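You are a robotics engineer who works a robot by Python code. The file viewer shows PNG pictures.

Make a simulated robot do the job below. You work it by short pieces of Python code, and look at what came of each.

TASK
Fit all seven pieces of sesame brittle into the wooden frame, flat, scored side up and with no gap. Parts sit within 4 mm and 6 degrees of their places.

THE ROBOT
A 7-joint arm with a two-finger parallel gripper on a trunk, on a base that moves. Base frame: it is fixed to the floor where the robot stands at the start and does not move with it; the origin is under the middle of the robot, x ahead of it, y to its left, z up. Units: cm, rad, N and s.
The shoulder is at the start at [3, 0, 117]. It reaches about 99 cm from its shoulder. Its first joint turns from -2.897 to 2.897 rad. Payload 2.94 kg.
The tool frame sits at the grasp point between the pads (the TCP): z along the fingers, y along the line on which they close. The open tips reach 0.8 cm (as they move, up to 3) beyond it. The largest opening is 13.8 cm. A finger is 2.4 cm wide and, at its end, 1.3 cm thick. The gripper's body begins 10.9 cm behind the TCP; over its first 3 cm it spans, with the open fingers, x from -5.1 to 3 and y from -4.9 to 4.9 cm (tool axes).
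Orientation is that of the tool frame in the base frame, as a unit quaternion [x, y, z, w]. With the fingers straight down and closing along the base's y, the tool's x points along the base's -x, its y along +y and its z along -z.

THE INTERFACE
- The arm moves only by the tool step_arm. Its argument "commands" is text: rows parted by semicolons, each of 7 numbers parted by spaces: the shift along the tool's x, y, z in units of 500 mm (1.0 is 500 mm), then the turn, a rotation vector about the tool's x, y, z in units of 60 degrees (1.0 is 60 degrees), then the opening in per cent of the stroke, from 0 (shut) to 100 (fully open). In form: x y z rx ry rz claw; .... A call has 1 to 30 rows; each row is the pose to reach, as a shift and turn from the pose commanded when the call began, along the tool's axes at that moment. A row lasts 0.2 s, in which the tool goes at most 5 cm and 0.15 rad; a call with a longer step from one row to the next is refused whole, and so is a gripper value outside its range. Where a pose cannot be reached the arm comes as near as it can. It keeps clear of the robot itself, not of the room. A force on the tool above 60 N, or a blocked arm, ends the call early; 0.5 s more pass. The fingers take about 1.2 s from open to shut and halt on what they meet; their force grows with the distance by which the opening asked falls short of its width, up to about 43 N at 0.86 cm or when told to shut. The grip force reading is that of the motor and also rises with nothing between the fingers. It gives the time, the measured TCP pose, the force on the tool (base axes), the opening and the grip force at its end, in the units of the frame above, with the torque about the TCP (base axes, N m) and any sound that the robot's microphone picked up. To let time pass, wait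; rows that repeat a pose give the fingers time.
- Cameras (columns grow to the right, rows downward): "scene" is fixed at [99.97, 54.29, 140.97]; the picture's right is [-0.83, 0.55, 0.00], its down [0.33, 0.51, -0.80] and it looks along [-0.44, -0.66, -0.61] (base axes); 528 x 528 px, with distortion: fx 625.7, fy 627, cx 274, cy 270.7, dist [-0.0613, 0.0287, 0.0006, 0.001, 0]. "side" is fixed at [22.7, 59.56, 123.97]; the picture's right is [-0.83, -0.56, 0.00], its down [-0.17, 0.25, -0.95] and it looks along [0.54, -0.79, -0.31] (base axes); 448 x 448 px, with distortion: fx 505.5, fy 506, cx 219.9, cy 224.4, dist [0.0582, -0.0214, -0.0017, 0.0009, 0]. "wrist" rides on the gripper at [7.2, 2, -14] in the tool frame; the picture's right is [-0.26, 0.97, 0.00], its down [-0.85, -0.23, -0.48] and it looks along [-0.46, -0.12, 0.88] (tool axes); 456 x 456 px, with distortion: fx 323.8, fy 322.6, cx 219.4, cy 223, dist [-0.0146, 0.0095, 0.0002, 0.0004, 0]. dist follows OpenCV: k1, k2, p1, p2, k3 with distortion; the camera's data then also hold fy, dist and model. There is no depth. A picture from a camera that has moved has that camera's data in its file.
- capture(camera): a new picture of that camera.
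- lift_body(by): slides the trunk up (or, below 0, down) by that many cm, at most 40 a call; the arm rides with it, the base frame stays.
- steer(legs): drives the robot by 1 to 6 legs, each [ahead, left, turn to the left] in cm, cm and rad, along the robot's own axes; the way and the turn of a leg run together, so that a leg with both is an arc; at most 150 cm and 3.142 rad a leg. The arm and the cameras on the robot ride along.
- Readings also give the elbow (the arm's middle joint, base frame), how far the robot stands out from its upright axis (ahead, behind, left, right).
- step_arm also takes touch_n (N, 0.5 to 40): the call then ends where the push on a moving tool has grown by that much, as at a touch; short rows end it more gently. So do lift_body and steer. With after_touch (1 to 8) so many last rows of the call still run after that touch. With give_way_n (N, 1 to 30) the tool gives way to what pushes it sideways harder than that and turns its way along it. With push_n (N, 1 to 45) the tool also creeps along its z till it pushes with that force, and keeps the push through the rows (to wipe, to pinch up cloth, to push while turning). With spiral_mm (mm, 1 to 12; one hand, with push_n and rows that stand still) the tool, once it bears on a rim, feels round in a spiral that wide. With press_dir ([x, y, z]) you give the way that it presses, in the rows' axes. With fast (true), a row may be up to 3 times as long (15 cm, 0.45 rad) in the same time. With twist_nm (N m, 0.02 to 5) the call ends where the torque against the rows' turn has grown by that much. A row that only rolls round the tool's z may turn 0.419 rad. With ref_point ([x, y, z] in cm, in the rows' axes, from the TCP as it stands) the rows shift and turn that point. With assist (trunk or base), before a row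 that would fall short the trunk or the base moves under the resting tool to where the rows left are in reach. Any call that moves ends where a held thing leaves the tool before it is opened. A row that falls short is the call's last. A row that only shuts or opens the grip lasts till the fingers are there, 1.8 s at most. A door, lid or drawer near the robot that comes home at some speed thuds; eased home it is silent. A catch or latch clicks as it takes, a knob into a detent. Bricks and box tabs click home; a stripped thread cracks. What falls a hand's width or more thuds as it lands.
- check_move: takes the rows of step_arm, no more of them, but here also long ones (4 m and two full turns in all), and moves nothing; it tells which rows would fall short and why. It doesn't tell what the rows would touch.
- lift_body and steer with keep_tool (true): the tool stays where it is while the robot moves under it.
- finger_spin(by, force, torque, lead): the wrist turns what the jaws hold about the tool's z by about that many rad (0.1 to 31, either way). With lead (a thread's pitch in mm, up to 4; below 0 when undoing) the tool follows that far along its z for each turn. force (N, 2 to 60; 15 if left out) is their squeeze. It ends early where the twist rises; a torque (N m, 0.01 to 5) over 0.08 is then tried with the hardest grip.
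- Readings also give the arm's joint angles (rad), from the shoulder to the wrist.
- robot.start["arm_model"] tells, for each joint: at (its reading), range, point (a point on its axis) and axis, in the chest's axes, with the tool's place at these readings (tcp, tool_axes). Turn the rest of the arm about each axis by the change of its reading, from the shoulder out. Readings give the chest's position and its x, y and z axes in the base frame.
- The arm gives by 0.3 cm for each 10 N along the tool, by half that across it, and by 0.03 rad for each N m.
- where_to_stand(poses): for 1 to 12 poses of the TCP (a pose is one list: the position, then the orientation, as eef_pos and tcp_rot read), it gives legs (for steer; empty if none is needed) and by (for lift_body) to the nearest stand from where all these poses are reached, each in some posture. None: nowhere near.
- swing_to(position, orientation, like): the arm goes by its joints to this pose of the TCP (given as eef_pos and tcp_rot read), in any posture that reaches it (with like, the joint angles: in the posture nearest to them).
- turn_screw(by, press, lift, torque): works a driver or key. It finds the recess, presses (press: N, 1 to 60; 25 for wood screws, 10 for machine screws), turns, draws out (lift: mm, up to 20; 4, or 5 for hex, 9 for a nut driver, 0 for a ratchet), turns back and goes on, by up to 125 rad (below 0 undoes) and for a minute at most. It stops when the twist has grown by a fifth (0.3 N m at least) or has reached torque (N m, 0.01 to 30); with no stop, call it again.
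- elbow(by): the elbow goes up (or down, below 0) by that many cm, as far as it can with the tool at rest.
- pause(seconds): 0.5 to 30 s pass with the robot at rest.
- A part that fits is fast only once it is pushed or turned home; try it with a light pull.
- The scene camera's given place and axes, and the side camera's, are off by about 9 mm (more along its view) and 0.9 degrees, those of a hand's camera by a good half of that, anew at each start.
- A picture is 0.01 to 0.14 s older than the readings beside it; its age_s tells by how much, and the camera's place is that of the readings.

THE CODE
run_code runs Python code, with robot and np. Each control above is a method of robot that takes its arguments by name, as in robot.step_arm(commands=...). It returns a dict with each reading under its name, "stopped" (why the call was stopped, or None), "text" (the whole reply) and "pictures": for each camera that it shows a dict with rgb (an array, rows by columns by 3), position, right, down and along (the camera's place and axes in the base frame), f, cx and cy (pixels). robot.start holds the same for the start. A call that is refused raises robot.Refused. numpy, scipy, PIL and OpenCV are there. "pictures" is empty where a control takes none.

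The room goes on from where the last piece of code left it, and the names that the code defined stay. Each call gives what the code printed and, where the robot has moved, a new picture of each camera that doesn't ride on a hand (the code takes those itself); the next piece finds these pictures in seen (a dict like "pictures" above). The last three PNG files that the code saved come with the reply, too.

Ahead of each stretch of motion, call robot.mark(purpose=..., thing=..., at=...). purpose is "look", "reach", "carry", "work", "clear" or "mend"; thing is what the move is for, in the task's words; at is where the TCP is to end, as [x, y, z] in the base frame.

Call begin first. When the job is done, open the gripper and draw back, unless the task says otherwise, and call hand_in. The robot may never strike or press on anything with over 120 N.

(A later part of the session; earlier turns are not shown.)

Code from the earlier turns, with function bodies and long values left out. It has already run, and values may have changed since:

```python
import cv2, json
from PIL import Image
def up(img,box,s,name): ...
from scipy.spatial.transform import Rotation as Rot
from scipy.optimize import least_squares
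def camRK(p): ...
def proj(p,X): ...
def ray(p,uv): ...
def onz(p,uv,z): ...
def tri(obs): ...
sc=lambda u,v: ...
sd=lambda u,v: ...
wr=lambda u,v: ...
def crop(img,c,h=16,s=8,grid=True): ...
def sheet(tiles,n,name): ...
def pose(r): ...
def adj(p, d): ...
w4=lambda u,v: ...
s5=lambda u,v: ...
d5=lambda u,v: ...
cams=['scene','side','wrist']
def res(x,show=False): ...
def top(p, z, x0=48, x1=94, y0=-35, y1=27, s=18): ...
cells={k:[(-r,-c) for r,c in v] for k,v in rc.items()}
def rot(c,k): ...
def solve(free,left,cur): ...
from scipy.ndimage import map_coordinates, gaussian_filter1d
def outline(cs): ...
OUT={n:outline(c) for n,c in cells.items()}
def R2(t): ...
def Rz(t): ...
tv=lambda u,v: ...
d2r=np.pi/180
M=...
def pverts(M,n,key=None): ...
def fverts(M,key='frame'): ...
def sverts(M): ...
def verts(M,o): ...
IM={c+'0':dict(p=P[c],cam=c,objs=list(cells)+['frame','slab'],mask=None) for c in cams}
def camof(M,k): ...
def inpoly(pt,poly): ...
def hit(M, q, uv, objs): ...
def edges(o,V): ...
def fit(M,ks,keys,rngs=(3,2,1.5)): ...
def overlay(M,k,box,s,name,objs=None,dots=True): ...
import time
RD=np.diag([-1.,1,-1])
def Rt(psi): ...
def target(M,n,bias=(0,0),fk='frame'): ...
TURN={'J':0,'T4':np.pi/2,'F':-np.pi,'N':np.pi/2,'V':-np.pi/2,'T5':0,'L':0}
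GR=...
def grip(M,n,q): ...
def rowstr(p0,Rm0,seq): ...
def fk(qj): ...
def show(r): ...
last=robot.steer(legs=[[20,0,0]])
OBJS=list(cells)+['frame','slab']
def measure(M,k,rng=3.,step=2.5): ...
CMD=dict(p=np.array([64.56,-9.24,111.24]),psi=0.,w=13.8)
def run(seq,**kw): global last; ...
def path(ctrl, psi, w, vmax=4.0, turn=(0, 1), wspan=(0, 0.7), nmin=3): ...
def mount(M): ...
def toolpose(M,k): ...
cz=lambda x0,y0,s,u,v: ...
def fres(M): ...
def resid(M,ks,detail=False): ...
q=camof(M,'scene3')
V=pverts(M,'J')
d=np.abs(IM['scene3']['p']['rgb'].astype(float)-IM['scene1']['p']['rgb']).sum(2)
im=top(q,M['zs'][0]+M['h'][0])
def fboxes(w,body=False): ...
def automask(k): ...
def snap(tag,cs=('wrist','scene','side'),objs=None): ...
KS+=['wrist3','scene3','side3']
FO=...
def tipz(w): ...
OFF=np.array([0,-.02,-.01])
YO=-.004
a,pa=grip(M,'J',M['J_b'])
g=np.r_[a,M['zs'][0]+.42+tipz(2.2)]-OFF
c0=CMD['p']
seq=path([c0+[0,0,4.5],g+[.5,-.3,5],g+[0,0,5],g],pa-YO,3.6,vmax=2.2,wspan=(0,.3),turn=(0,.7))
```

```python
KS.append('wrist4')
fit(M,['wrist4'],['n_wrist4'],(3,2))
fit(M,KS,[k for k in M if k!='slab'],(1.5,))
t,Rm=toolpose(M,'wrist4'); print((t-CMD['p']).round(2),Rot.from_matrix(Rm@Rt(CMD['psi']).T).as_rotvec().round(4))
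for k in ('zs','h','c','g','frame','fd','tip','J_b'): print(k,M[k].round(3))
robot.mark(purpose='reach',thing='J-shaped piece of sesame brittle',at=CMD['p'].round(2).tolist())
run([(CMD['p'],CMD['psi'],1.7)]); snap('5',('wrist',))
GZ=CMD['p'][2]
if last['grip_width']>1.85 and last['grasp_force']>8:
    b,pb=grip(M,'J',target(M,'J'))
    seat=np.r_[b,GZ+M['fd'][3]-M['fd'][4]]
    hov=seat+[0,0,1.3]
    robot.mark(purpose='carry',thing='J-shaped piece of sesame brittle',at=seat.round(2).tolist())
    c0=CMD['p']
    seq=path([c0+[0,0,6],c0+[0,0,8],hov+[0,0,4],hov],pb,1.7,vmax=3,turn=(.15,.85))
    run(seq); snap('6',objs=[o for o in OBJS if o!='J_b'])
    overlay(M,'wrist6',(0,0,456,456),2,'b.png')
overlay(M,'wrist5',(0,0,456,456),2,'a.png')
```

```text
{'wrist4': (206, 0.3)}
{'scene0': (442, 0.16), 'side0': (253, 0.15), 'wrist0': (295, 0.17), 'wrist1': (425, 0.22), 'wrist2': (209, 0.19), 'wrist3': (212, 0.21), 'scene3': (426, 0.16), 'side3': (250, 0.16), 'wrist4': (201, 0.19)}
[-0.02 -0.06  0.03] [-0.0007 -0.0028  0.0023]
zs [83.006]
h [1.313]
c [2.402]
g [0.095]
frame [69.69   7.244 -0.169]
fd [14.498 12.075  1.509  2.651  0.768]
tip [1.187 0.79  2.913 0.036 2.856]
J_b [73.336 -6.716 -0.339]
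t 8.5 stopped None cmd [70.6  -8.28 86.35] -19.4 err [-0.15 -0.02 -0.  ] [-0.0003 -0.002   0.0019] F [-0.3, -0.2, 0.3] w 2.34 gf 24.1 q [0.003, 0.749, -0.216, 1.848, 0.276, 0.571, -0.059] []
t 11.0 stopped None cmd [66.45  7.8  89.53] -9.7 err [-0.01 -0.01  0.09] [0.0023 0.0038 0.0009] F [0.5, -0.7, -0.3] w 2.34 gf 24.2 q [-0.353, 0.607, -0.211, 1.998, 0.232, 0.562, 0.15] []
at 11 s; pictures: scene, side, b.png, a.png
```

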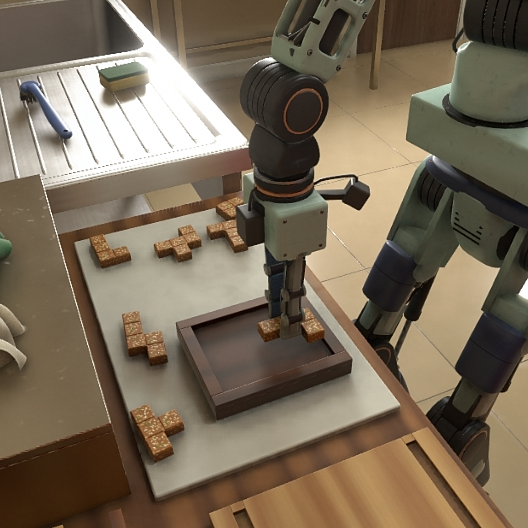

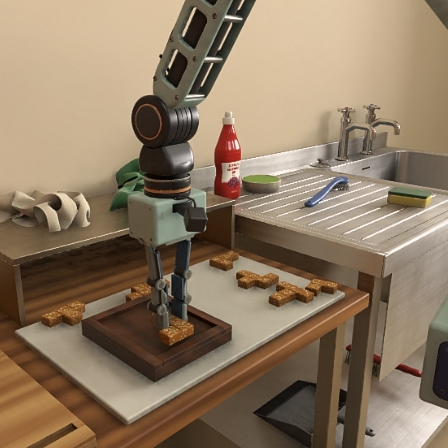

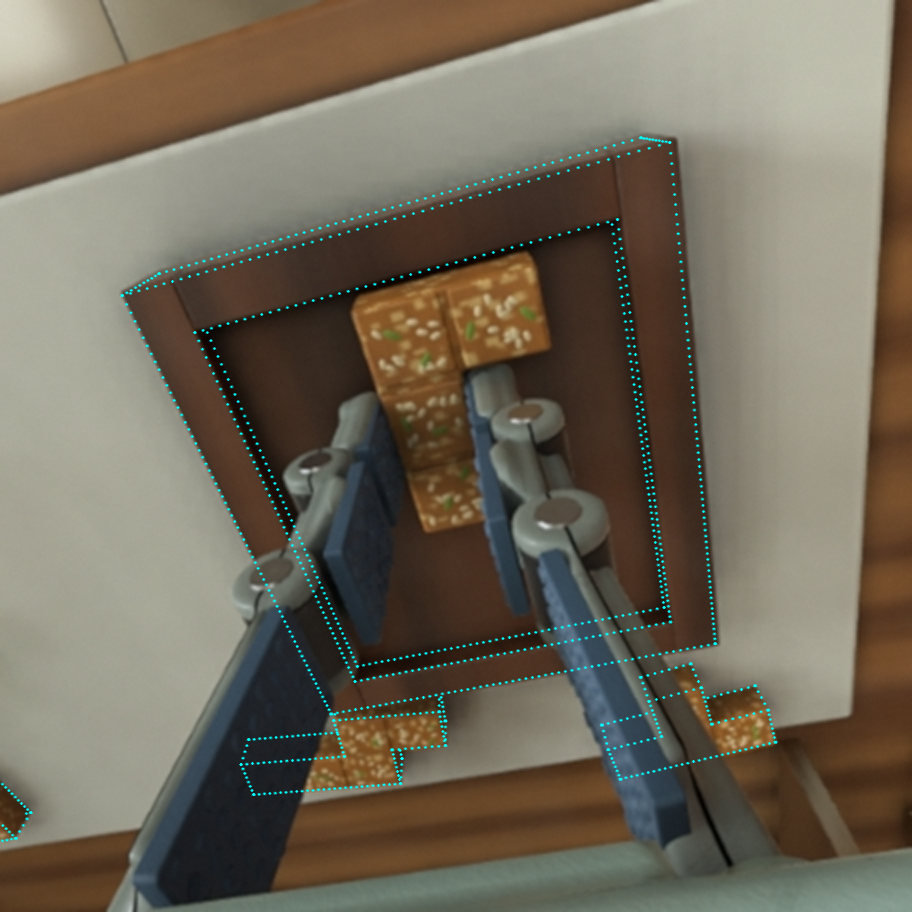

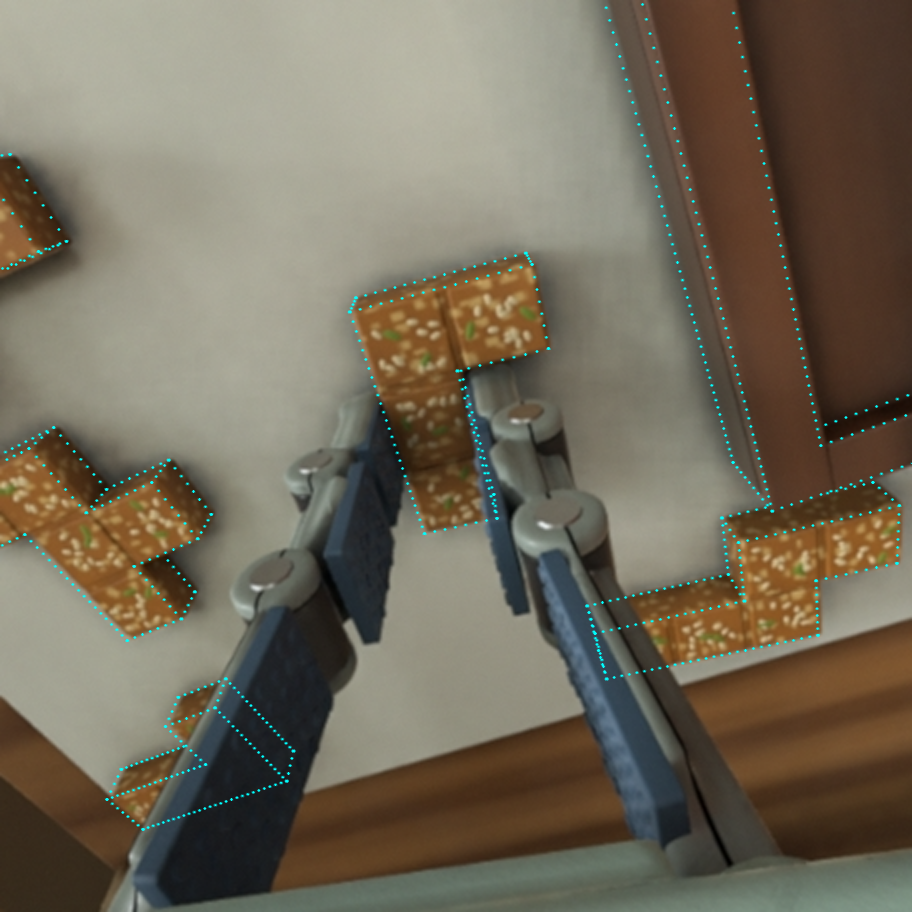

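```python
def pverts(M,n,key=None):
    v,i=OUT[n]; q=M[key or n]; loc=v*M['c'][0]+i*M['g'][0]
    xy=loc@R2(q[2]).T+q[:2]
    z=q[3] if len(q)>3 else M['zs'][0]+((M['fd'][3]-M['fd'][4]) if key and key.endswith('_in') else 0)
    return np.r_[np.c_[xy,np.full(len(xy),z+M['h'][0])],np.c_[xy,np.full(len(xy),z)]]
def measure(M,k,rng=3.,step=None):
    I=IM[k]; q=camof(M,k); img=(I['p']['rgb']/255.)**2.2; objs=I['objs']; out=[]; H=img.shape[0]
    near=I['cam']=='wrist' and k not in('wrist0','wrist1'); step=4 if near else 2.5
    fj=[i for i,oo in enumerate(objs) if oo.startswith('frame')][0]; SV=sverts(M)[:,:2]
    for j,o in enumerate(objs):
        V=verts(M,o); uvV=proj(q,V); A=[];B=[];T=[];KD=[]; fr=o.startswith('frame')
        for a,b,kind in edges(o,V):
            if kind=='fl' and (I['cam']=='wrist' or rng>1.6): continue
            L=np.linalg.norm(V[b]-V[a])*q['f']/np.linalg.norm((V[a]+V[b])/2-q['position'])
            L=min(L,np.linalg.norm(uvV[a]-uvV[b]))
            if L<6: continue
            n=max(1,int((L-5)/(step*(1.5 if fr else 1))))
            for t in (2.5+(np.arange(n)+.5)/n*(L-5))/L: A.append(a);B.append(b);T.append(t);KD.append(kind)
        if not A: continue
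        A,B,T,KD=map(np.array,(A,B,T,KD)); X=V[A]+(V[B]-V[A])*T[:,None]
        dd=X-q['position']; front=(dd@q['along'])/np.linalg.norm(dd,axis=1)>.6
        uv=proj(q,X); tg=proj(q,X+(V[B]-V[A])*1e-3)-uv; tg/=np.linalg.norm(tg,axis=1)[:,None]; N=np.c_[-tg[:,1],tg[:,0]]
        ok=front&(uv>6).all(1)&(uv<H-7).all(1)
        if I['mask'] is not None:
            ii=np.clip(uv.round().astype(int),0,H-1); ok&=I['mask'][ii[:,1],ii[:,0]]==0
        if not ok.any(): continue
        A,B,T,KD,X,uv,N=[z[ok] for z in (A,B,T,KD,X,uv,N)]
        _,z0=hit(M,q,uv,objs); vis=z0<X[:,2]+.12
        h1,_=hit(M,q,uv+N*.5,objs); h2,_=hit(M,q,uv-N*.5,objs); g1,zz1=hit(M,q,uv+N*3,objs); g2,zz2=hit(M,q,uv-N*3,objs)
        ss=np.arange(-rng-2,rng+2.01,.25)
        for i in range(len(A)):
            n=N[i]; kind=KD[i]
            if not vis[i]: continue
            if kind=='sil':
                if (h1[i]==j)==(h2[i]==j): continue
                if h1[i]==j: n=-n; bg,bg2,ins=h2[i],g2[i],g1[i]
                else: bg,bg2,ins=h1[i],g1[i],g2[i]
                if bg!=bg2 or ins!=j: continue
                if bg==-1:
                    if not inpoly(onz(q,uv[i]+n*3.5,M['zs'][0])[:,:2],SV)[0]: continue
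                    w=np.array([0,.1,.9]) if (fr or not near) else np.array([-.2,0,1.])
                elif bg==fj and not fr: w=np.array([-.5,-1,.7]); kind='dk'
                else: continue
            else:
                if g1[i]!=j or g2[i]!=j: continue
                w=None
            pp=uv[i]+ss[:,None]*n
            tgi=np.array([-n[1],n[0]])
            prof=np.mean([np.stack([map_coordinates(img[...,c],[pp[:,1]+e*tgi[1],pp[:,0]+e*tgi[0]],order=1) for c in range(3)],1) for e in((-1,0,1) if near else (0,))],0)
            gr=gaussian_filter1d(prof,2.5,axis=0,order=1)*4
            gg=gr@w if w is not None else np.abs(gr@np.array([.5,.4,.1]))
            sel=np.where(np.abs(ss)<=rng)[0]; mi=sel[np.argmax(gg[sel])]
            if mi in (sel[0],sel[-1]) or gg[mi]<(.0022 if kind in('in','fl') else .008): continue
            y0,y1,y2=gg[mi-1:mi+2]; off=ss[mi]+.25*.5*(y0-y2)/(y0-2*y1+y2)
            out.append((o,A[i],B[i],T[i],uv[i]+off*n,n,kind))
    G={}
    for o in objs:
        r=[e for e in out if e[0]==o]
        if r: G[o]=[np.array([e[i] for e in r]) for i in range(1,7)]
    I['meas']=G
def held_init(n,src,kg,kh):
    t1,R1=toolpose(M,kg); t2,R2_=toolpose(M,kh); q=M[src]
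    Rr=R2_@R1.T; dpsi=np.arctan2(Rr[1,0],Rr[0,0]); dpsi=TURN[n]+(dpsi-TURN[n]+np.pi)%(2*np.pi)-np.pi
    X=t2+Rr@(np.r_[q[:2],M['zs'][0]+.65]-t1)
    return np.r_[X[:2],q[2]+dpsi,M['zs'][0]+t2[2]-t1[2]]
def rel(n,q):
    # offset of the piece's centre from its place, frame axes, and its turn in degrees
    T=target(M,n); c=np.mean(cells[n],0)*M['c'][0]
    d=(q[:2]+R2(q[2])@c)-(T[:2]+R2(T[2])@c)
    return np.r_[R2(-M['frame'][2])@d,(q[2]-T[2])/d2r]
M['J_h']=held_init('J','J_b','wrist4','wrist6')
for c in cams: IM[c+'6']['objs']=[o for o in OBJS if o!='J_b']+['J_h']
fit(M,['wrist6','scene6','side6'],['n_wrist6','J_h'],(4,2))
KS+=['wrist6','scene6','side6']
fit(M,KS,[k for k in M if k not in('slab','n_wrist5')],(2,1.5))
for k in ('zs','h','c','g','frame','fd','tip','J_h','b_scene','b_side','b_wrist','wrist','n_wrist6'): print(k,M[k].round(3))
t,Rm=toolpose(M,'wrist6'); print((t-CMD['p']).round(2),Rot.from_matrix(Rm@Rt(CMD['psi']).T).as_rotvec().round(4))
hi=held_init('J','J_b','wrist4','wrist6'); print(hi,rel('J',hi),rel('J',M['J_h']))
overlay(M,'wrist6',(50,50,380,380),4,'a.png')
```

```text
{'wrist6': (246, 0.21), 'scene6': (318, 0.25), 'side6': (191, 0.22)}
{'scene0': (431, 0.17), 'side0': (265, 0.17), 'wrist0': (299, 0.15), 'wrist1': (413, 0.2), 'wrist2': (224, 0.12), 'wrist3': (236, 0.14), 'scene3': (424, 0.19), 'side3': (266, 0.17), 'wrist4': (225, 0.13), 'wrist6': (241, 0.19), 'scene6': (330, 0.19), 'side6': (215, 0.19)}
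zs [83.006]
h [1.327]
c [2.4]
g [0.084]
frame [69.687  7.265 -0.169]
fd [14.527 12.133  1.504  2.666  0.838]
tip [1.186 0.789 2.91  0.034 2.855]
J_h [68.93   9.748 -0.169 86.142]
b_scene [-0.193]
b_side [-0.175]
b_wrist [-0.336]
wrist [ 0.093 -0.543 -0.245 -0.004  0.002  0.008]
n_wrist6 [-0.041  0.018  0.139  0.     0.     0.   ]
[ 0.04 -0.05 -0.04] [0.001  0.0028 0.0004]
[68.91391301  9.77115472 -0.17119166 86.10191009] [ 0.01241973 -0.05321126 -0.11764188] [ 0.03554649 -0.07867169 -0.00800997]
at 11 s; pictures: a.png
```

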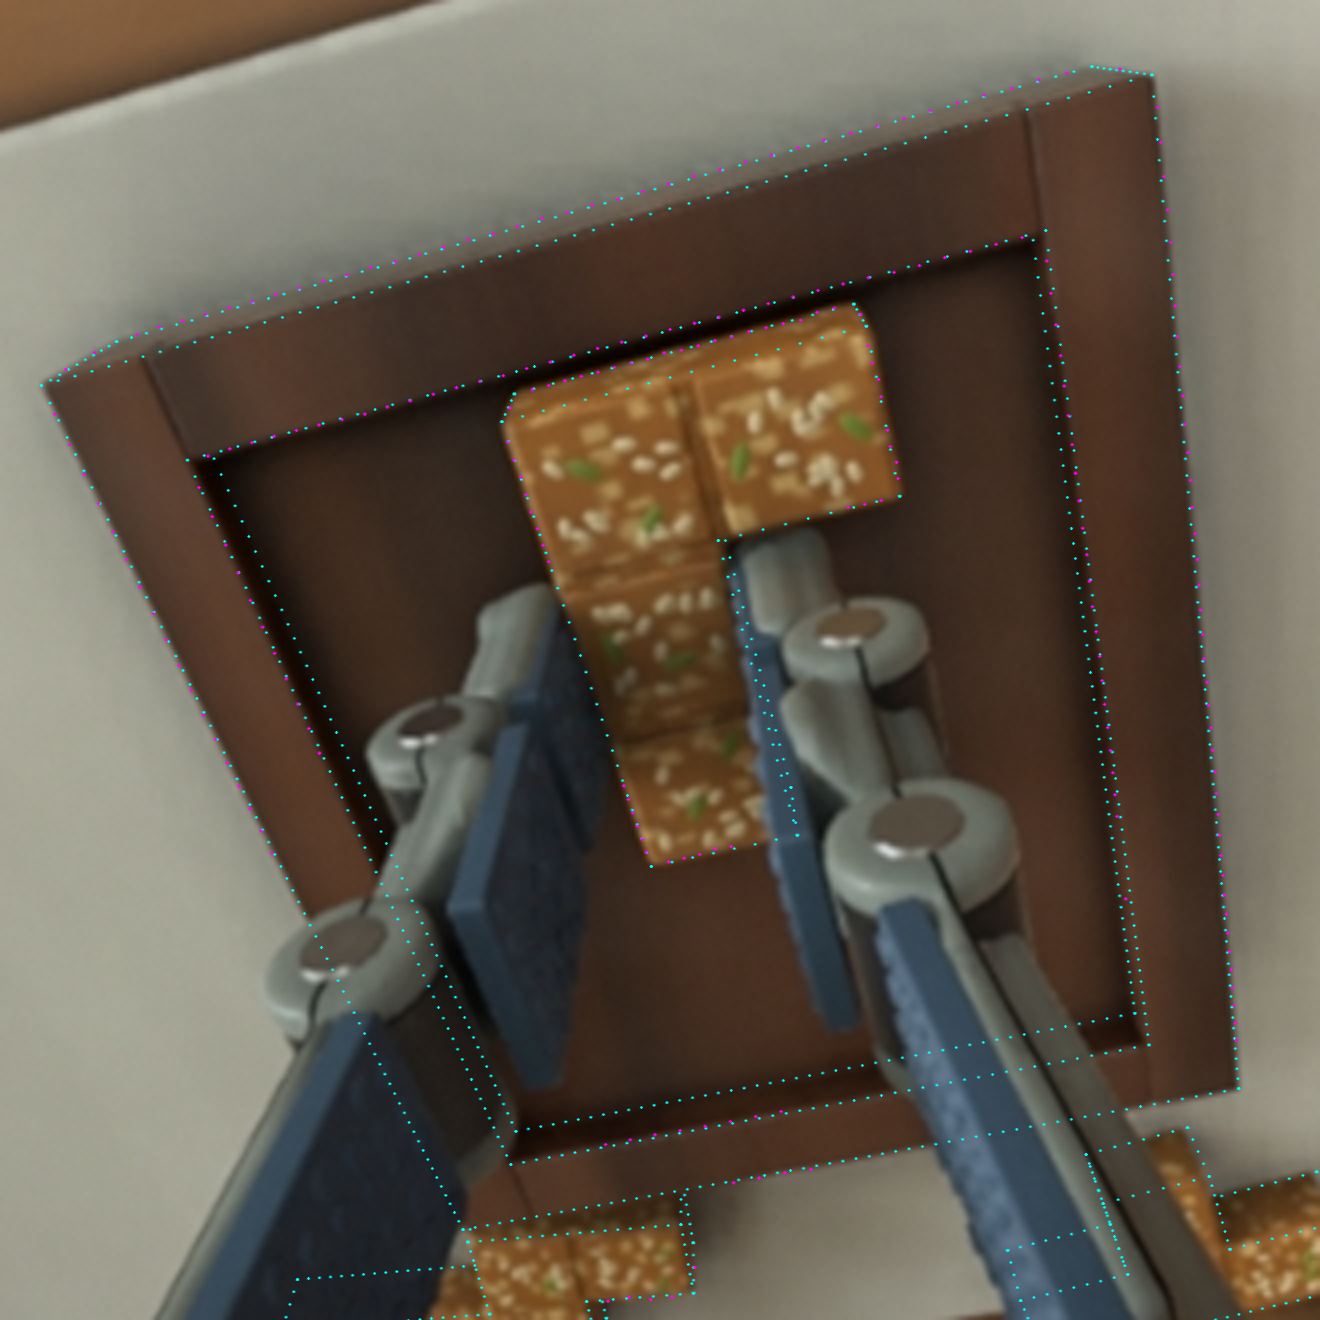

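```python
def lower(n,q,zb,bias=(0,0),touch=7,gain=1.):
    # q: measured pose of the held piece; zb: wanted height of its underside
    T=target(M,n,bias); dpsi=(T[2]-q[2])*gain
    gq,_=grip(M,n,q); gT,_=grip(M,n,T)
    d=np.r_[(gT-gq)*gain,zb-q[3]]; c0=CMD['p'].copy(); ps=CMD['psi']+dpsi; w=CMD['w']
    print('shift',d.round(3),'turn',round(dpsi/d2r,2))
    seq=[(c0+d*[1,1,f],ps,w) for f in (.1,.3,.58,.84,1)]
    return run(seq,touch_n=touch)
ZF=lambda: M['zs'][0]+M['fd'][3]-M['fd'][4]
q=(M['J_h']*.6+hi*.4)
lower('J',q,ZF()-.03,bias=(-.02,0))
print(last['text'])
M['J_in']=target(M,'J'); OBJS[OBJS.index('J_b')]='J_in'
snap('7',('wrist',))
fit(M,['wrist7'],['n_wrist7','J_in'],(3,2,1.5)); print(rel('J',M['J_in']))
def terr(k):
    t,Rm=toolpose(M,k); c=IM[k]['cmd']; print(k,'tool-cmd',(t-c['p']).round(2),Rot.from_matrix(Rm@Rt(c['psi']).T).as_rotvec().round(4))
terr('wrist7')
overlay(M,'wrist7',(50,50,380,380),3,'a.png')
```

```text
shift [-0.033  0.076 -1.323] turn 0.05
t 12.2 stopped None cmd [66.41  7.87 88.21] -9.6 err [ 0.03 -0.07 -0.  ] [0.0022 0.0018 0.    ] F [-0.9, -0.4, 3.0] w 2.34 gf 24.0 q [-0.346, 0.634, -0.201, 2.0, 0.239, 0.531, 0.145] []
time: 12.2
eef_pos: [66.44, 7.8, 88.21]
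tcp_rot: [0.084, 0.996, 0.001, -0.001]
wrist_force: [-0.9, -0.4, 3.0]
torque: [-0.01, -0.08, 0.01]
grip_width: 2.34
grasp_force: 24.0
joint angles: [-0.346, 0.634, -0.201, 2.0, 0.239, 0.531, 0.145]
elbow: [45.96, 7.46, 143.88]
joints allow a turn about the tool's z of: [3.491, -4.189]
trunk travel left (down, up): [-39.0, 6.4]
robot x, y, heading: [20.02, 0.26, 0.002]
stands out: [51.7, 28.3, 28.3, 28.3]
chest position: [20.07, -0.02, 116.95]
chest axes: [[1.0, 0.0, 0.0003], [0.0, 1.0, 0.0], [-0.0003, 0.0, 1.0]]
{'wrist7': (215, 0.16)}
[-0.03015235 -0.0495094  -0.01870198]
wrist7 tool-cmd [-0.02 -0.06  0.07] [0.0005 0.001  0.0003]
at 12 s; pictures: scene, side, a.png
```

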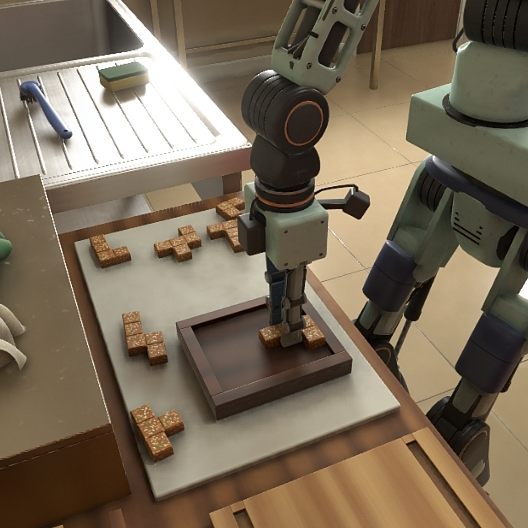

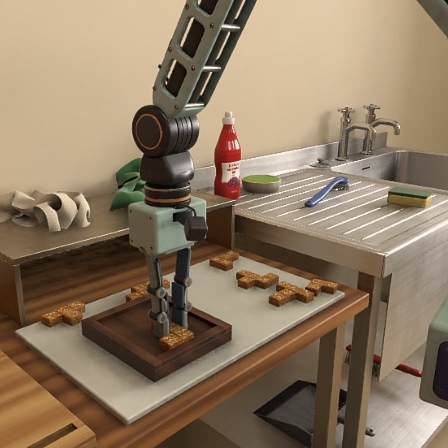

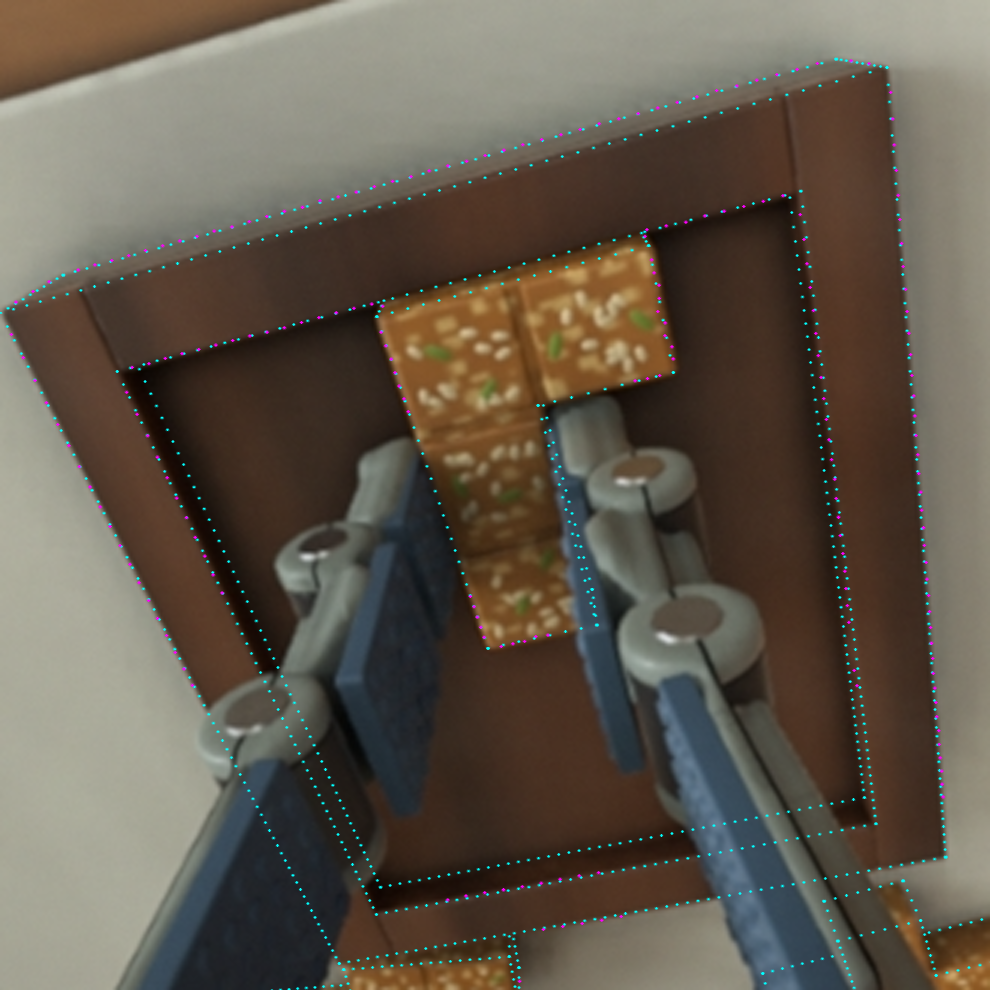

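```python
SH=np.array([[91.59,15.42,93.8],[82.42,-35.12,93.8]])
print((proj(camof(M,'wrist1'),SH[0]+(SH[1]-SH[0])*np.array([0,.5,1])[:,None])*2).round(),(proj(camof(M,'wrist2'),SH[0]+(SH[1]-SH[0])*np.array([.4,.45,.7])[:,None])*2).round())
NAME={'J':'J-shaped','T4':'small T-shaped','F':'F-shaped','N':'N-shaped','V':'small corner','T5':'large T-shaped','L':'L-shaped'}
NAME={k:v+' piece of sesame brittle' for k,v in NAME.items()}
OFF=np.array([0,-.05,0]); YO=0
robot.mark(purpose='clear',thing=NAME['J'],at=(CMD['p']+[0,0,3]).round(2).tolist())
run([(CMD['p'],CMD['psi'],3.3)])
a,pa=grip(M,'T4',M['T4']); g=np.r_[a,M['zs'][0]+.85+tipz(7.05)]-OFF
robot.mark(purpose='reach',thing=NAME['T4'],at=g.round(2).tolist())
c0=CMD['p']; hv=g+[0,0,1.5]
seq=path([c0+[0,0,5],c0+[0,0,8],hv+[-1,0,6],hv],pa,8.2,vmax=3.5,wspan=(.1,.6),turn=(.15,.8))
for s_ in seq: print((s_[0]-c0).round(2),round(s_[2],1))
run(seq); snap('8')
fit(M,['wrist8','scene8','side8'],['n_wrist8','J_in'],(4,2,1.5)); terr('wrist8'); print(rel('J',M['J_in']))
overlay(M,'wrist8',(0,0,456,456),2,'a.png')
overlay(M,'wrist8',(110,140,330,280),6,'b.png')
```

```text
[[927. 604.]
 [519. 627.]
 [130. 648.]] [[974. 718.]
 [855. 744.]
 [354. 857.]]
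t 12.8 stopped None cmd [66.41  7.87 88.21] -9.6 err [-0.07  0.01  0.03] [ 0.002  -0.0002  0.0002] F [-1.2, -0.5, -0.7] w 3.33 gf 0.1 q [-0.346, 0.634, -0.201, 2.002, 0.241, 0.525, 0.143] []
[0.03 0.   1.35] 3.3
[0.82 0.13 3.88] 3.3
[3.7  0.6  5.45] 5.1
[7.01 1.13 5.73] 6.3
[10.32  1.66  5.44] 7.6
[13.58  2.17  4.73] 8.2
[16.7   2.65  3.56] 8.2
[19.13  3.01  2.  ] 8.2
[20.2   3.14  0.57] 8.2
[20.39  3.16 -0.07] 8.2
t 15.3 stopped None cmd [86.8  11.03 88.14] -3.0 err [-0.14 -0.06 -0.07] [ 0.0021  0.0019 -0.0044] F [0.1, -0.6, -0.9] w 8.21 gf 0.1 q [-0.26, 1.08, -0.178, 1.063, 0.185, 1.012, 0.131] []
{'wrist8': (83, 0.16), 'scene8': (208, 0.16), 'side8': (251, 0.16)}
wrist8 tool-cmd [-0.09 -0.04  0.03] [ 0.0002  0.0005 -0.0041]
[-0.07475247 -0.07966754 -0.27707945]
at 15 s; pictures: scene, side, a.png, b.png
```

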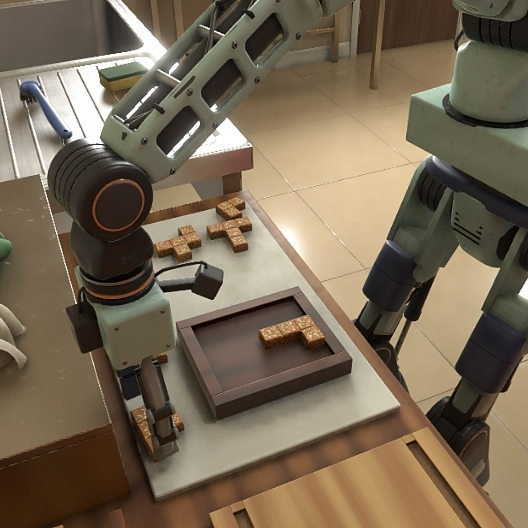

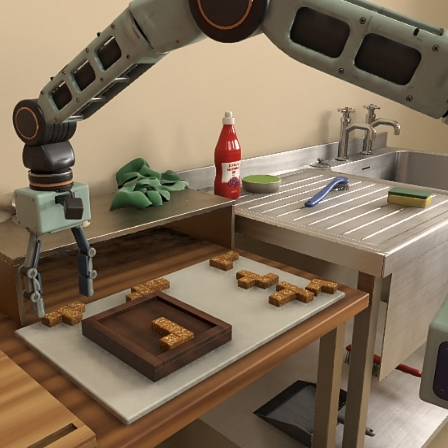

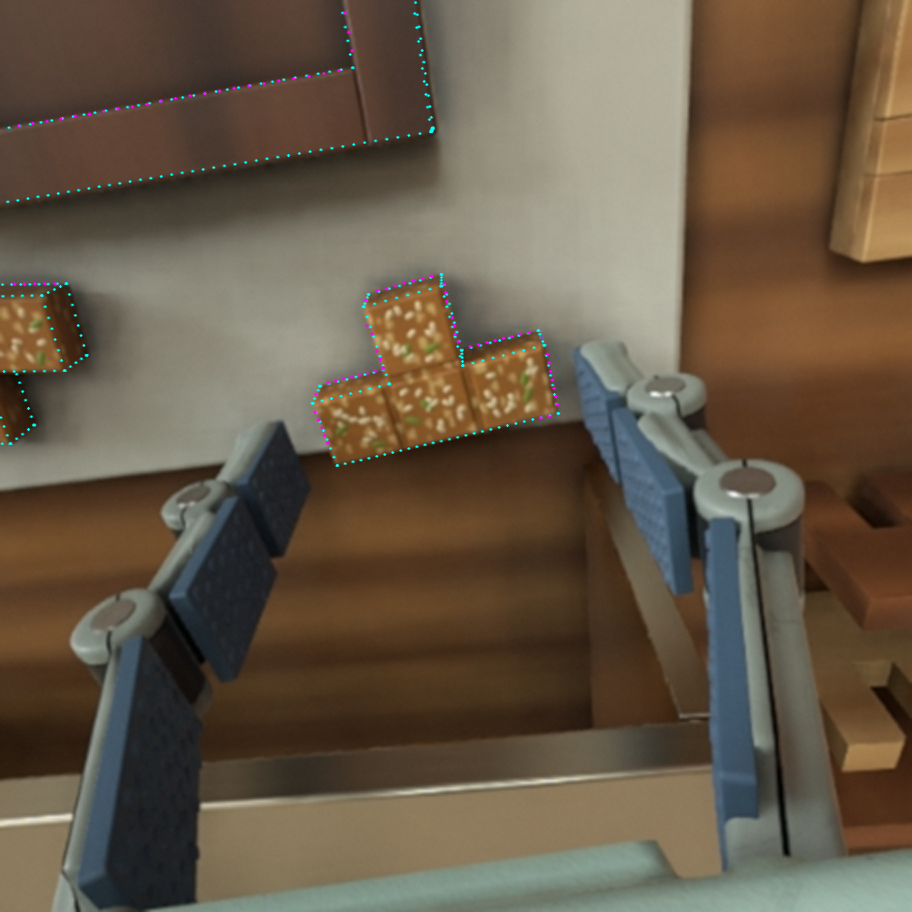

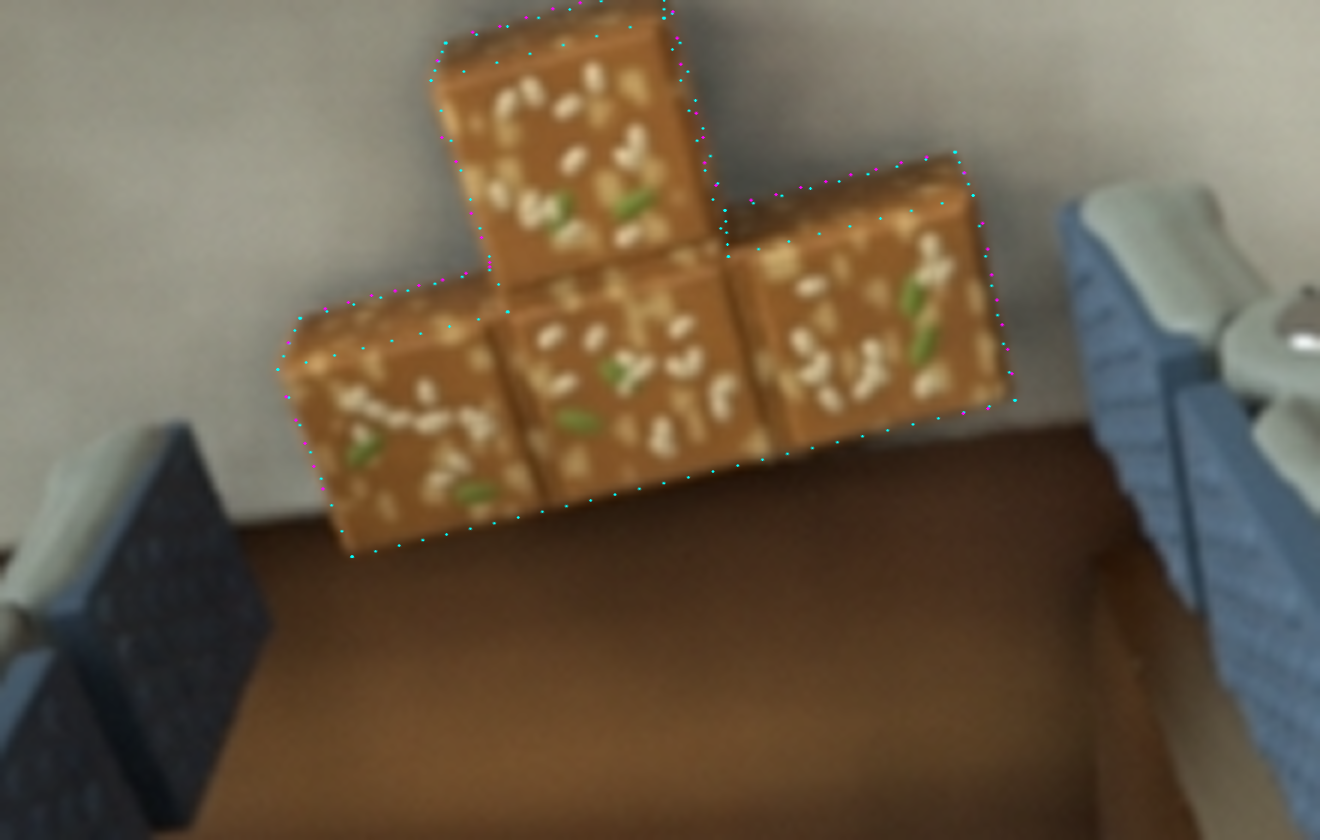

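```python
M['tip']=np.r_[M['tip'],2.6]
FO+=[('wrist8',1,-1,8.21,5,cz(110,140,6,189,422)),('wrist8',-1,-1,8.21,5,cz(110,140,6,273,625)),('wrist8',1,1,8.21,5,cz(110,140,6,1058,208))]
KS+=['wrist8','scene8','side8']
def keysof(ks):
    o=set(['zs','h','c','g','fd','tip']+cams+['b_'+c for c in cams])
    for k in ks:
        o|=set(IM[k]['objs'])
        if 'n_'+k in M: o.add('n_'+k)
    return sorted(o)
tt=time.time()
fit(M,KS,keysof(KS),(1.5,))
for k in ('zs','h','c','g','frame','fd','tip','T4'): print(k,M[k].round(3))
terr('wrist8'); print(rel('J',M['J_in']),time.time()-tt)
ws=np.array([13.78,3.64,1.73,8.21]); zs_=M['tip'][[1,2,4,5]]
sx=least_squares(lambda x:x[0]-x[1]+np.sqrt(x[1]**2-((ws-x[2])/2)**2)-zs_,[2.95,6.5,4.1]); print(sx.x,sx.fun)
TZ=sx.x
def tipz(w): return TZ[0]-TZ[1]+np.sqrt(TZ[1]**2-((w-TZ[2])/2)**2)
print([round(float(tipz(w)),2) for w in (2.25,3.0,3.64,4.65,7.05,8.2)])
```

```text
{'scene0': (432, 0.16), 'side0': (263, 0.17), 'wrist0': (299, 0.14), 'wrist1': (414, 0.2), 'wrist2': (224, 0.13), 'wrist3': (236, 0.14), 'scene3': (425, 0.18), 'side3': (264, 0.17), 'wrist4': (224, 0.12), 'wrist6': (242, 0.19), 'scene6': (333, 0.18), 'side6': (213, 0.19), 'wrist8': (83, 0.12), 'scene8': (208, 0.15), 'side8': (251, 0.17)}
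zs [83.007]
h [1.329]
c [2.398]
g [0.084]
frame [69.682  7.254 -0.17 ]
fd [14.52  12.13   1.502  2.666  0.839]
tip [1.182 0.788 2.909 0.033 2.855 2.623]
T4 [ 8.6886e+01  1.3359e+01 -5.0000e-02]
wrist8 tool-cmd [-0.11 -0.06 -0.01] [ 0.      0.0007 -0.0036]
[-0.07297213 -0.07909652 -0.26979961] 12.847275018692017
[2.94308377 6.53653265 4.08329353] [ 0.0021195   0.03013956 -0.01824865 -0.01401041]
[2.88, 2.92, 2.94, 2.94, 2.77, 2.61]
at 15 s; pictures: none, as the robot has not moved
```

```python
def toolerr(k):
    t,Rm=toolpose(M,k); c=IM[k]['cmd']; return t-c['p'],Rot.from_matrix(Rm@Rt(c['psi']).T).as_rotvec()[2]
def wid(n): return GR[n][2]*2.4-.16
def take(n,k,tip_h,sq=.55):
    e,ey=toolerr(k); a,pa=grip(M,n,M[n]); g=np.r_[a,M['zs'][0]+tip_h+tipz(wid(n))]-e*[.8,.8,.5]; ps=pa-ey*.8
    c0=CMD['p'].copy(); d=g-c0; w=CMD['w']
    seq=[(c0+d*[1,1,f],ps,w) for f in (.3,.75,1,1)]+[(g,ps,wid(n)-sq)]
    run(seq)
    return last['grip_width']>wid(n)-.35 and last['grasp_force']>10
ok=take('T4','wrist8',.82); snap('9',('wrist',))
GZ=CMD['p'][2]
if ok:
    b,pb=grip(M,'T4',target(M,'T4',(-.03,0)))
    seat=np.r_[b,GZ+1.88]-OFF; hov=seat+[0,0,1.8]
    robot.mark(purpose='carry',thing=NAME['T4'],at=seat.round(2).tolist())
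    c0=CMD['p']
    seq=path([c0+[0,0,6],c0+[-2,0,8],hov+[0,0,4],hov],pb,CMD['w'],vmax=3,turn=(.12,.92))
    print(len(seq),robot.check_move(commands=rowstr(CMD['p'],Rt(CMD['psi']),[(p,Rt(a),w) for p,a,w in seq]))['text'])
    run(seq); OBJS.remove('T4'); M['T4_h']=np.r_[target(M,'T4'),ZF()+1.8]; snap('10',objs=OBJS+['T4_h'])
    overlay(M,'wrist10',(0,0,456,456),2,'b.png')
overlay(M,'wrist9',(0,0,456,456),2,'a.png')
```

```text
t 17.1 stopped None cmd [86.85 11.01 86.61] -2.7 err [-0.07  0.04 -0.07] [0.    0.002 0.001] F [0.2, -0.7, 0.6] w 7.09 gf 25.5 q [-0.257, 1.108, -0.175, 1.054, 0.185, 0.995, 0.124] []
14 every row is in reach
t 20.3 stopped None cmd [66.92 12.64 90.29] 80.3 err [-0.23 -0.03  0.04] [-0.001   0.0043 -0.0046] F [0.1, 0.2, 0.1] w 7.09 gf 25.2 q [-0.173, 0.611, 0.133, 1.943, -0.134, 0.6, -1.004] []
at 20 s; pictures: scene, side, b.png, a.png
```

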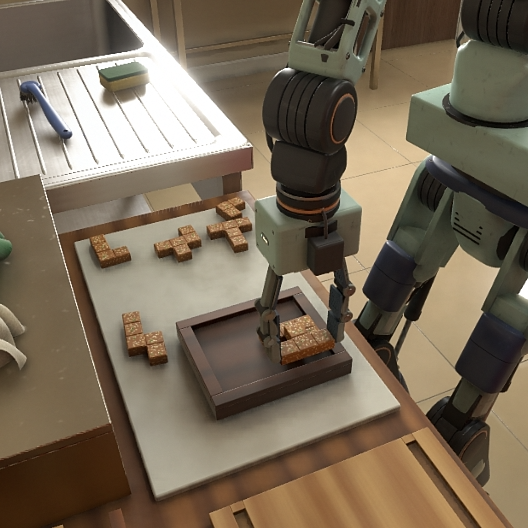

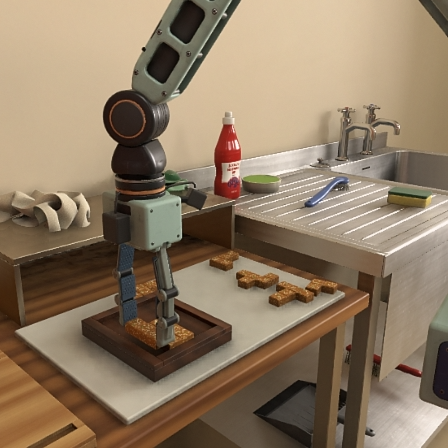

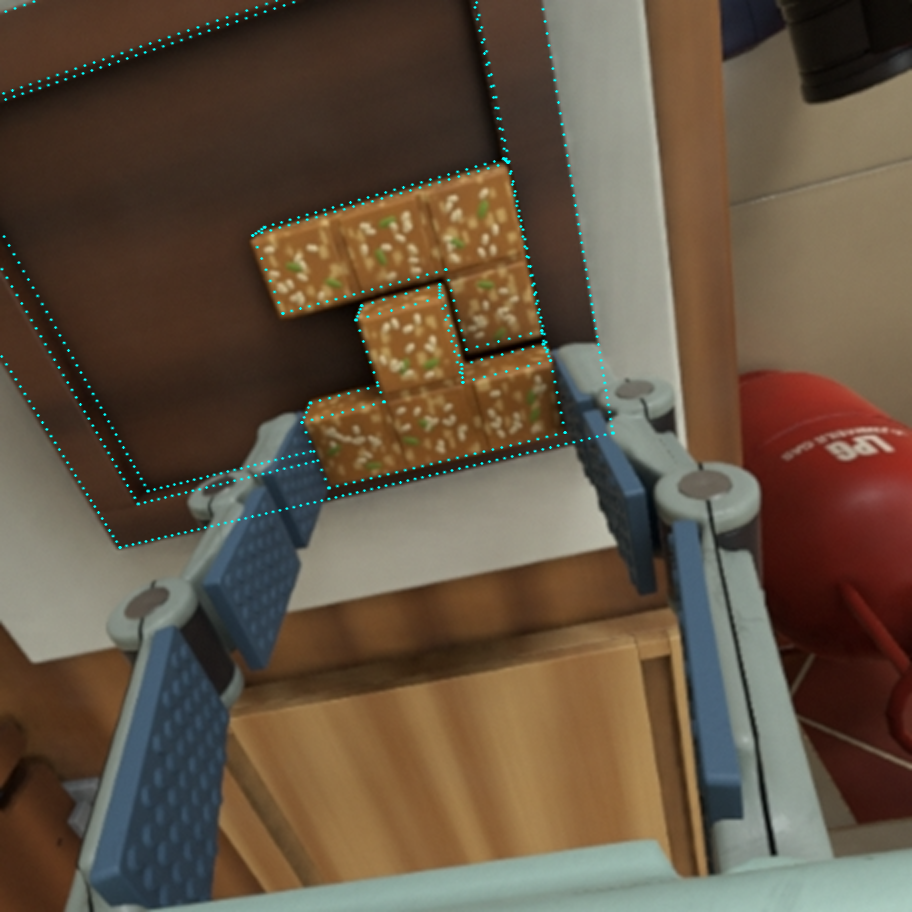

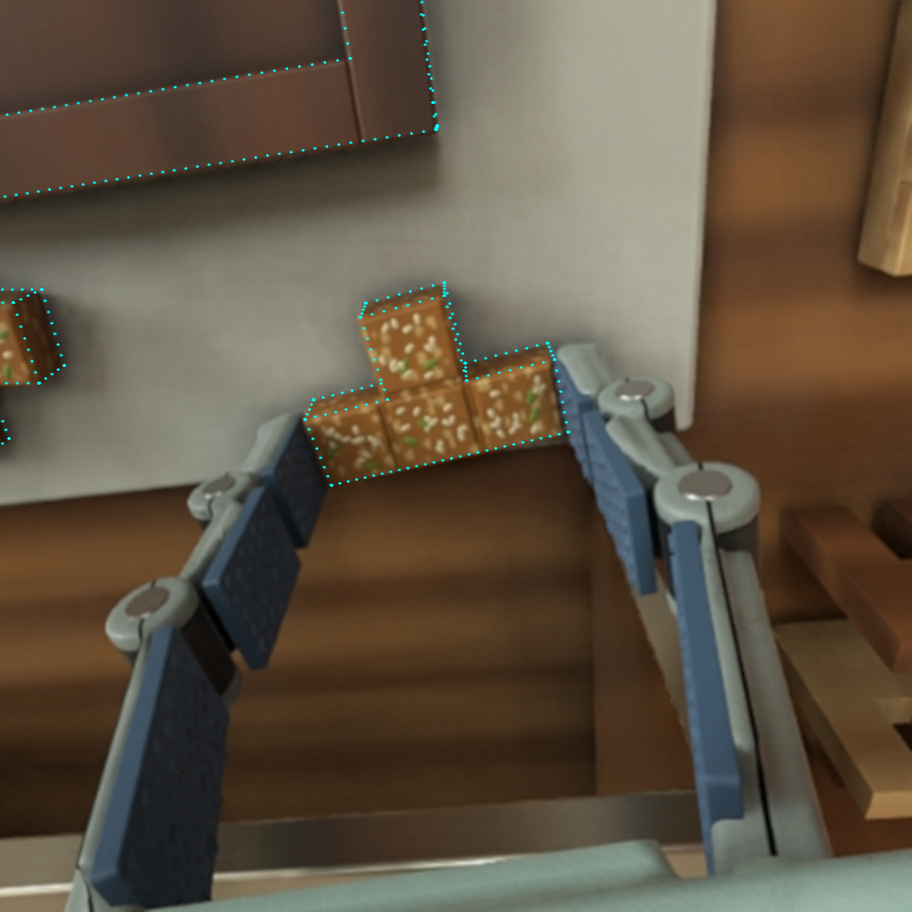

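```python
def slip(key,k1,k2):
    # texture shift of each cell of the held piece between two wrist pictures (px)
    n=key.split('_')[0]; q=M[key]; cam=camof(M,k1); out=[]
    def hp(k):
        g=np.log(IM[k]['p']['rgb'][...,1].astype(np.float32)+8); return cv2.resize(g-cv2.GaussianBlur(g,(0,0),4),None,fx=4,fy=4,interpolation=cv2.INTER_CUBIC)
    A,B=hp(k1),hp(k2)
    for c in cells[n]:
        u,v=(proj(cam,np.r_[q[:2]+R2(q[2])@np.array(c)*2.4,verts(M,key)[0,2]])[0]*4+1.5).round().astype(int)
        r=cv2.matchTemplate(B[v-68:v+69,u-68:u+69],A[v-44:v+45,u-44:u+45],cv2.TM_CCOEFF_NORMED); _,mx,_,l=cv2.minMaxLoc(r)
        out.append((c,(l[0]-24)/4,(l[1]-24)/4,round(mx,2)))
    return out
def assess(n,kg,tag,glob=True):
    M[n+'_g']=M[n].copy(); IM[kg]['objs']=[o if o!=n else n+'_g' for o in IM[kg]['objs']]
    fit(M,[kg],['n_'+kg],(4,)); fit(M,[kg],['n_'+kg,n+'_g'],(3,2))
    kh='wrist'+tag; ks=[c+tag for c in cams]
    fit(M,[kh],['n_'+kh],(5,3))
    M[n+'_h']=held_init(n,n+'_g',kg,kh)
    fit(M,ks,['n_'+kh,n+'_h'],(3,2))
    for k in [kg]+ks:
        if k not in KS: KS.append(k)
    use=[k for k in KS if k.startswith('wrist') or k in ks or k[-1:]=='0' and k[-2].isalpha() or k in KS[-8:]]
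    fit(M,use,keysof(use),(1.5,))
    for k in ('zs','h','c','g','frame','fd','wrist'): print(k,M[k].round(3))
    terr(kg);terr(kh)
    print('slip',slip(n+'_g',kg,kh))
    hi=held_init(n,n+'_g',kg,kh)
    print('by grip',hi.round(3),rel(n,hi).round(3));print('by edges',M[n+'_h'].round(3),rel(n,M[n+'_h']).round(3))
    t,Rm=toolpose(M,kg); print('tips above underside',t[2]-tipz(wid(n))-M['zs'][0],'floor',ZF())
    for o in OBJS:
        if o.endswith('_in'): print(o,rel(o[:-3],M[o]).round(3))
    return hi
hi=assess('T4','wrist9','10')
overlay(M,'wrist10',(0,0,340,290),4,'a.png');overlay(M,'scene10',(230,280,370,400),7,'b.png')
```

```text
{'wrist9': (74, 0.14)}
{'wrist9': (74, 0.13)}
{'wrist10': (259, 0.63)}
{'scene10': (319, 0.19), 'side10': (174, 0.15), 'wrist10': (244, 0.33)}
{'scene0': (429, 0.18), 'side0': (262, 0.17), 'wrist0': (299, 0.15), 'wrist1': (414, 0.2), 'wrist2': (224, 0.13), 'wrist3': (236, 0.13), 'wrist4': (224, 0.13), 'wrist6': (242, 0.19), 'side6': (212, 0.18), 'wrist8': (85, 0.12), 'scene8': (207, 0.18), 'side8': (250, 0.16), 'wrist9': (74, 0.13), 'scene10': (335, 0.2), 'side10': (186, 0.14), 'wrist10': (238, 0.15)}
zs [83.013]
h [1.343]
c [2.4]
g [0.09]
frame [69.667  7.272 -0.169]
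fd [14.525 12.143  1.509  2.658  0.832]
wrist [ 0.086 -0.543 -0.249 -0.004  0.002  0.009]
wrist9 tool-cmd [-0.1  -0.07  0.03] [-0.0014  0.0003  0.0007]
wrist10 tool-cmd [-0.04 -0.07 -0.01] [-0.0009  0.0039 -0.0037]
slip [((0, 0), 0.25, 0.0, 0.96), ((0, -1), 0.25, 0.0, 0.98), ((0, -2), 0.5, 0.0, 0.97), ((-1, -1), 0.25, 0.0, 0.97)]
by grip [64.529 12.964  1.394 86.653] [-0.026 -0.073 -0.427]
by edges [64.489 12.997  1.392 86.573] [-0.073 -0.052 -0.554]
tips above underside 0.8451947813094307 floor 84.83950079997713
J_in [-0.044 -0.017 -0.087]
at 20 s; pictures: a.png, b.png
```

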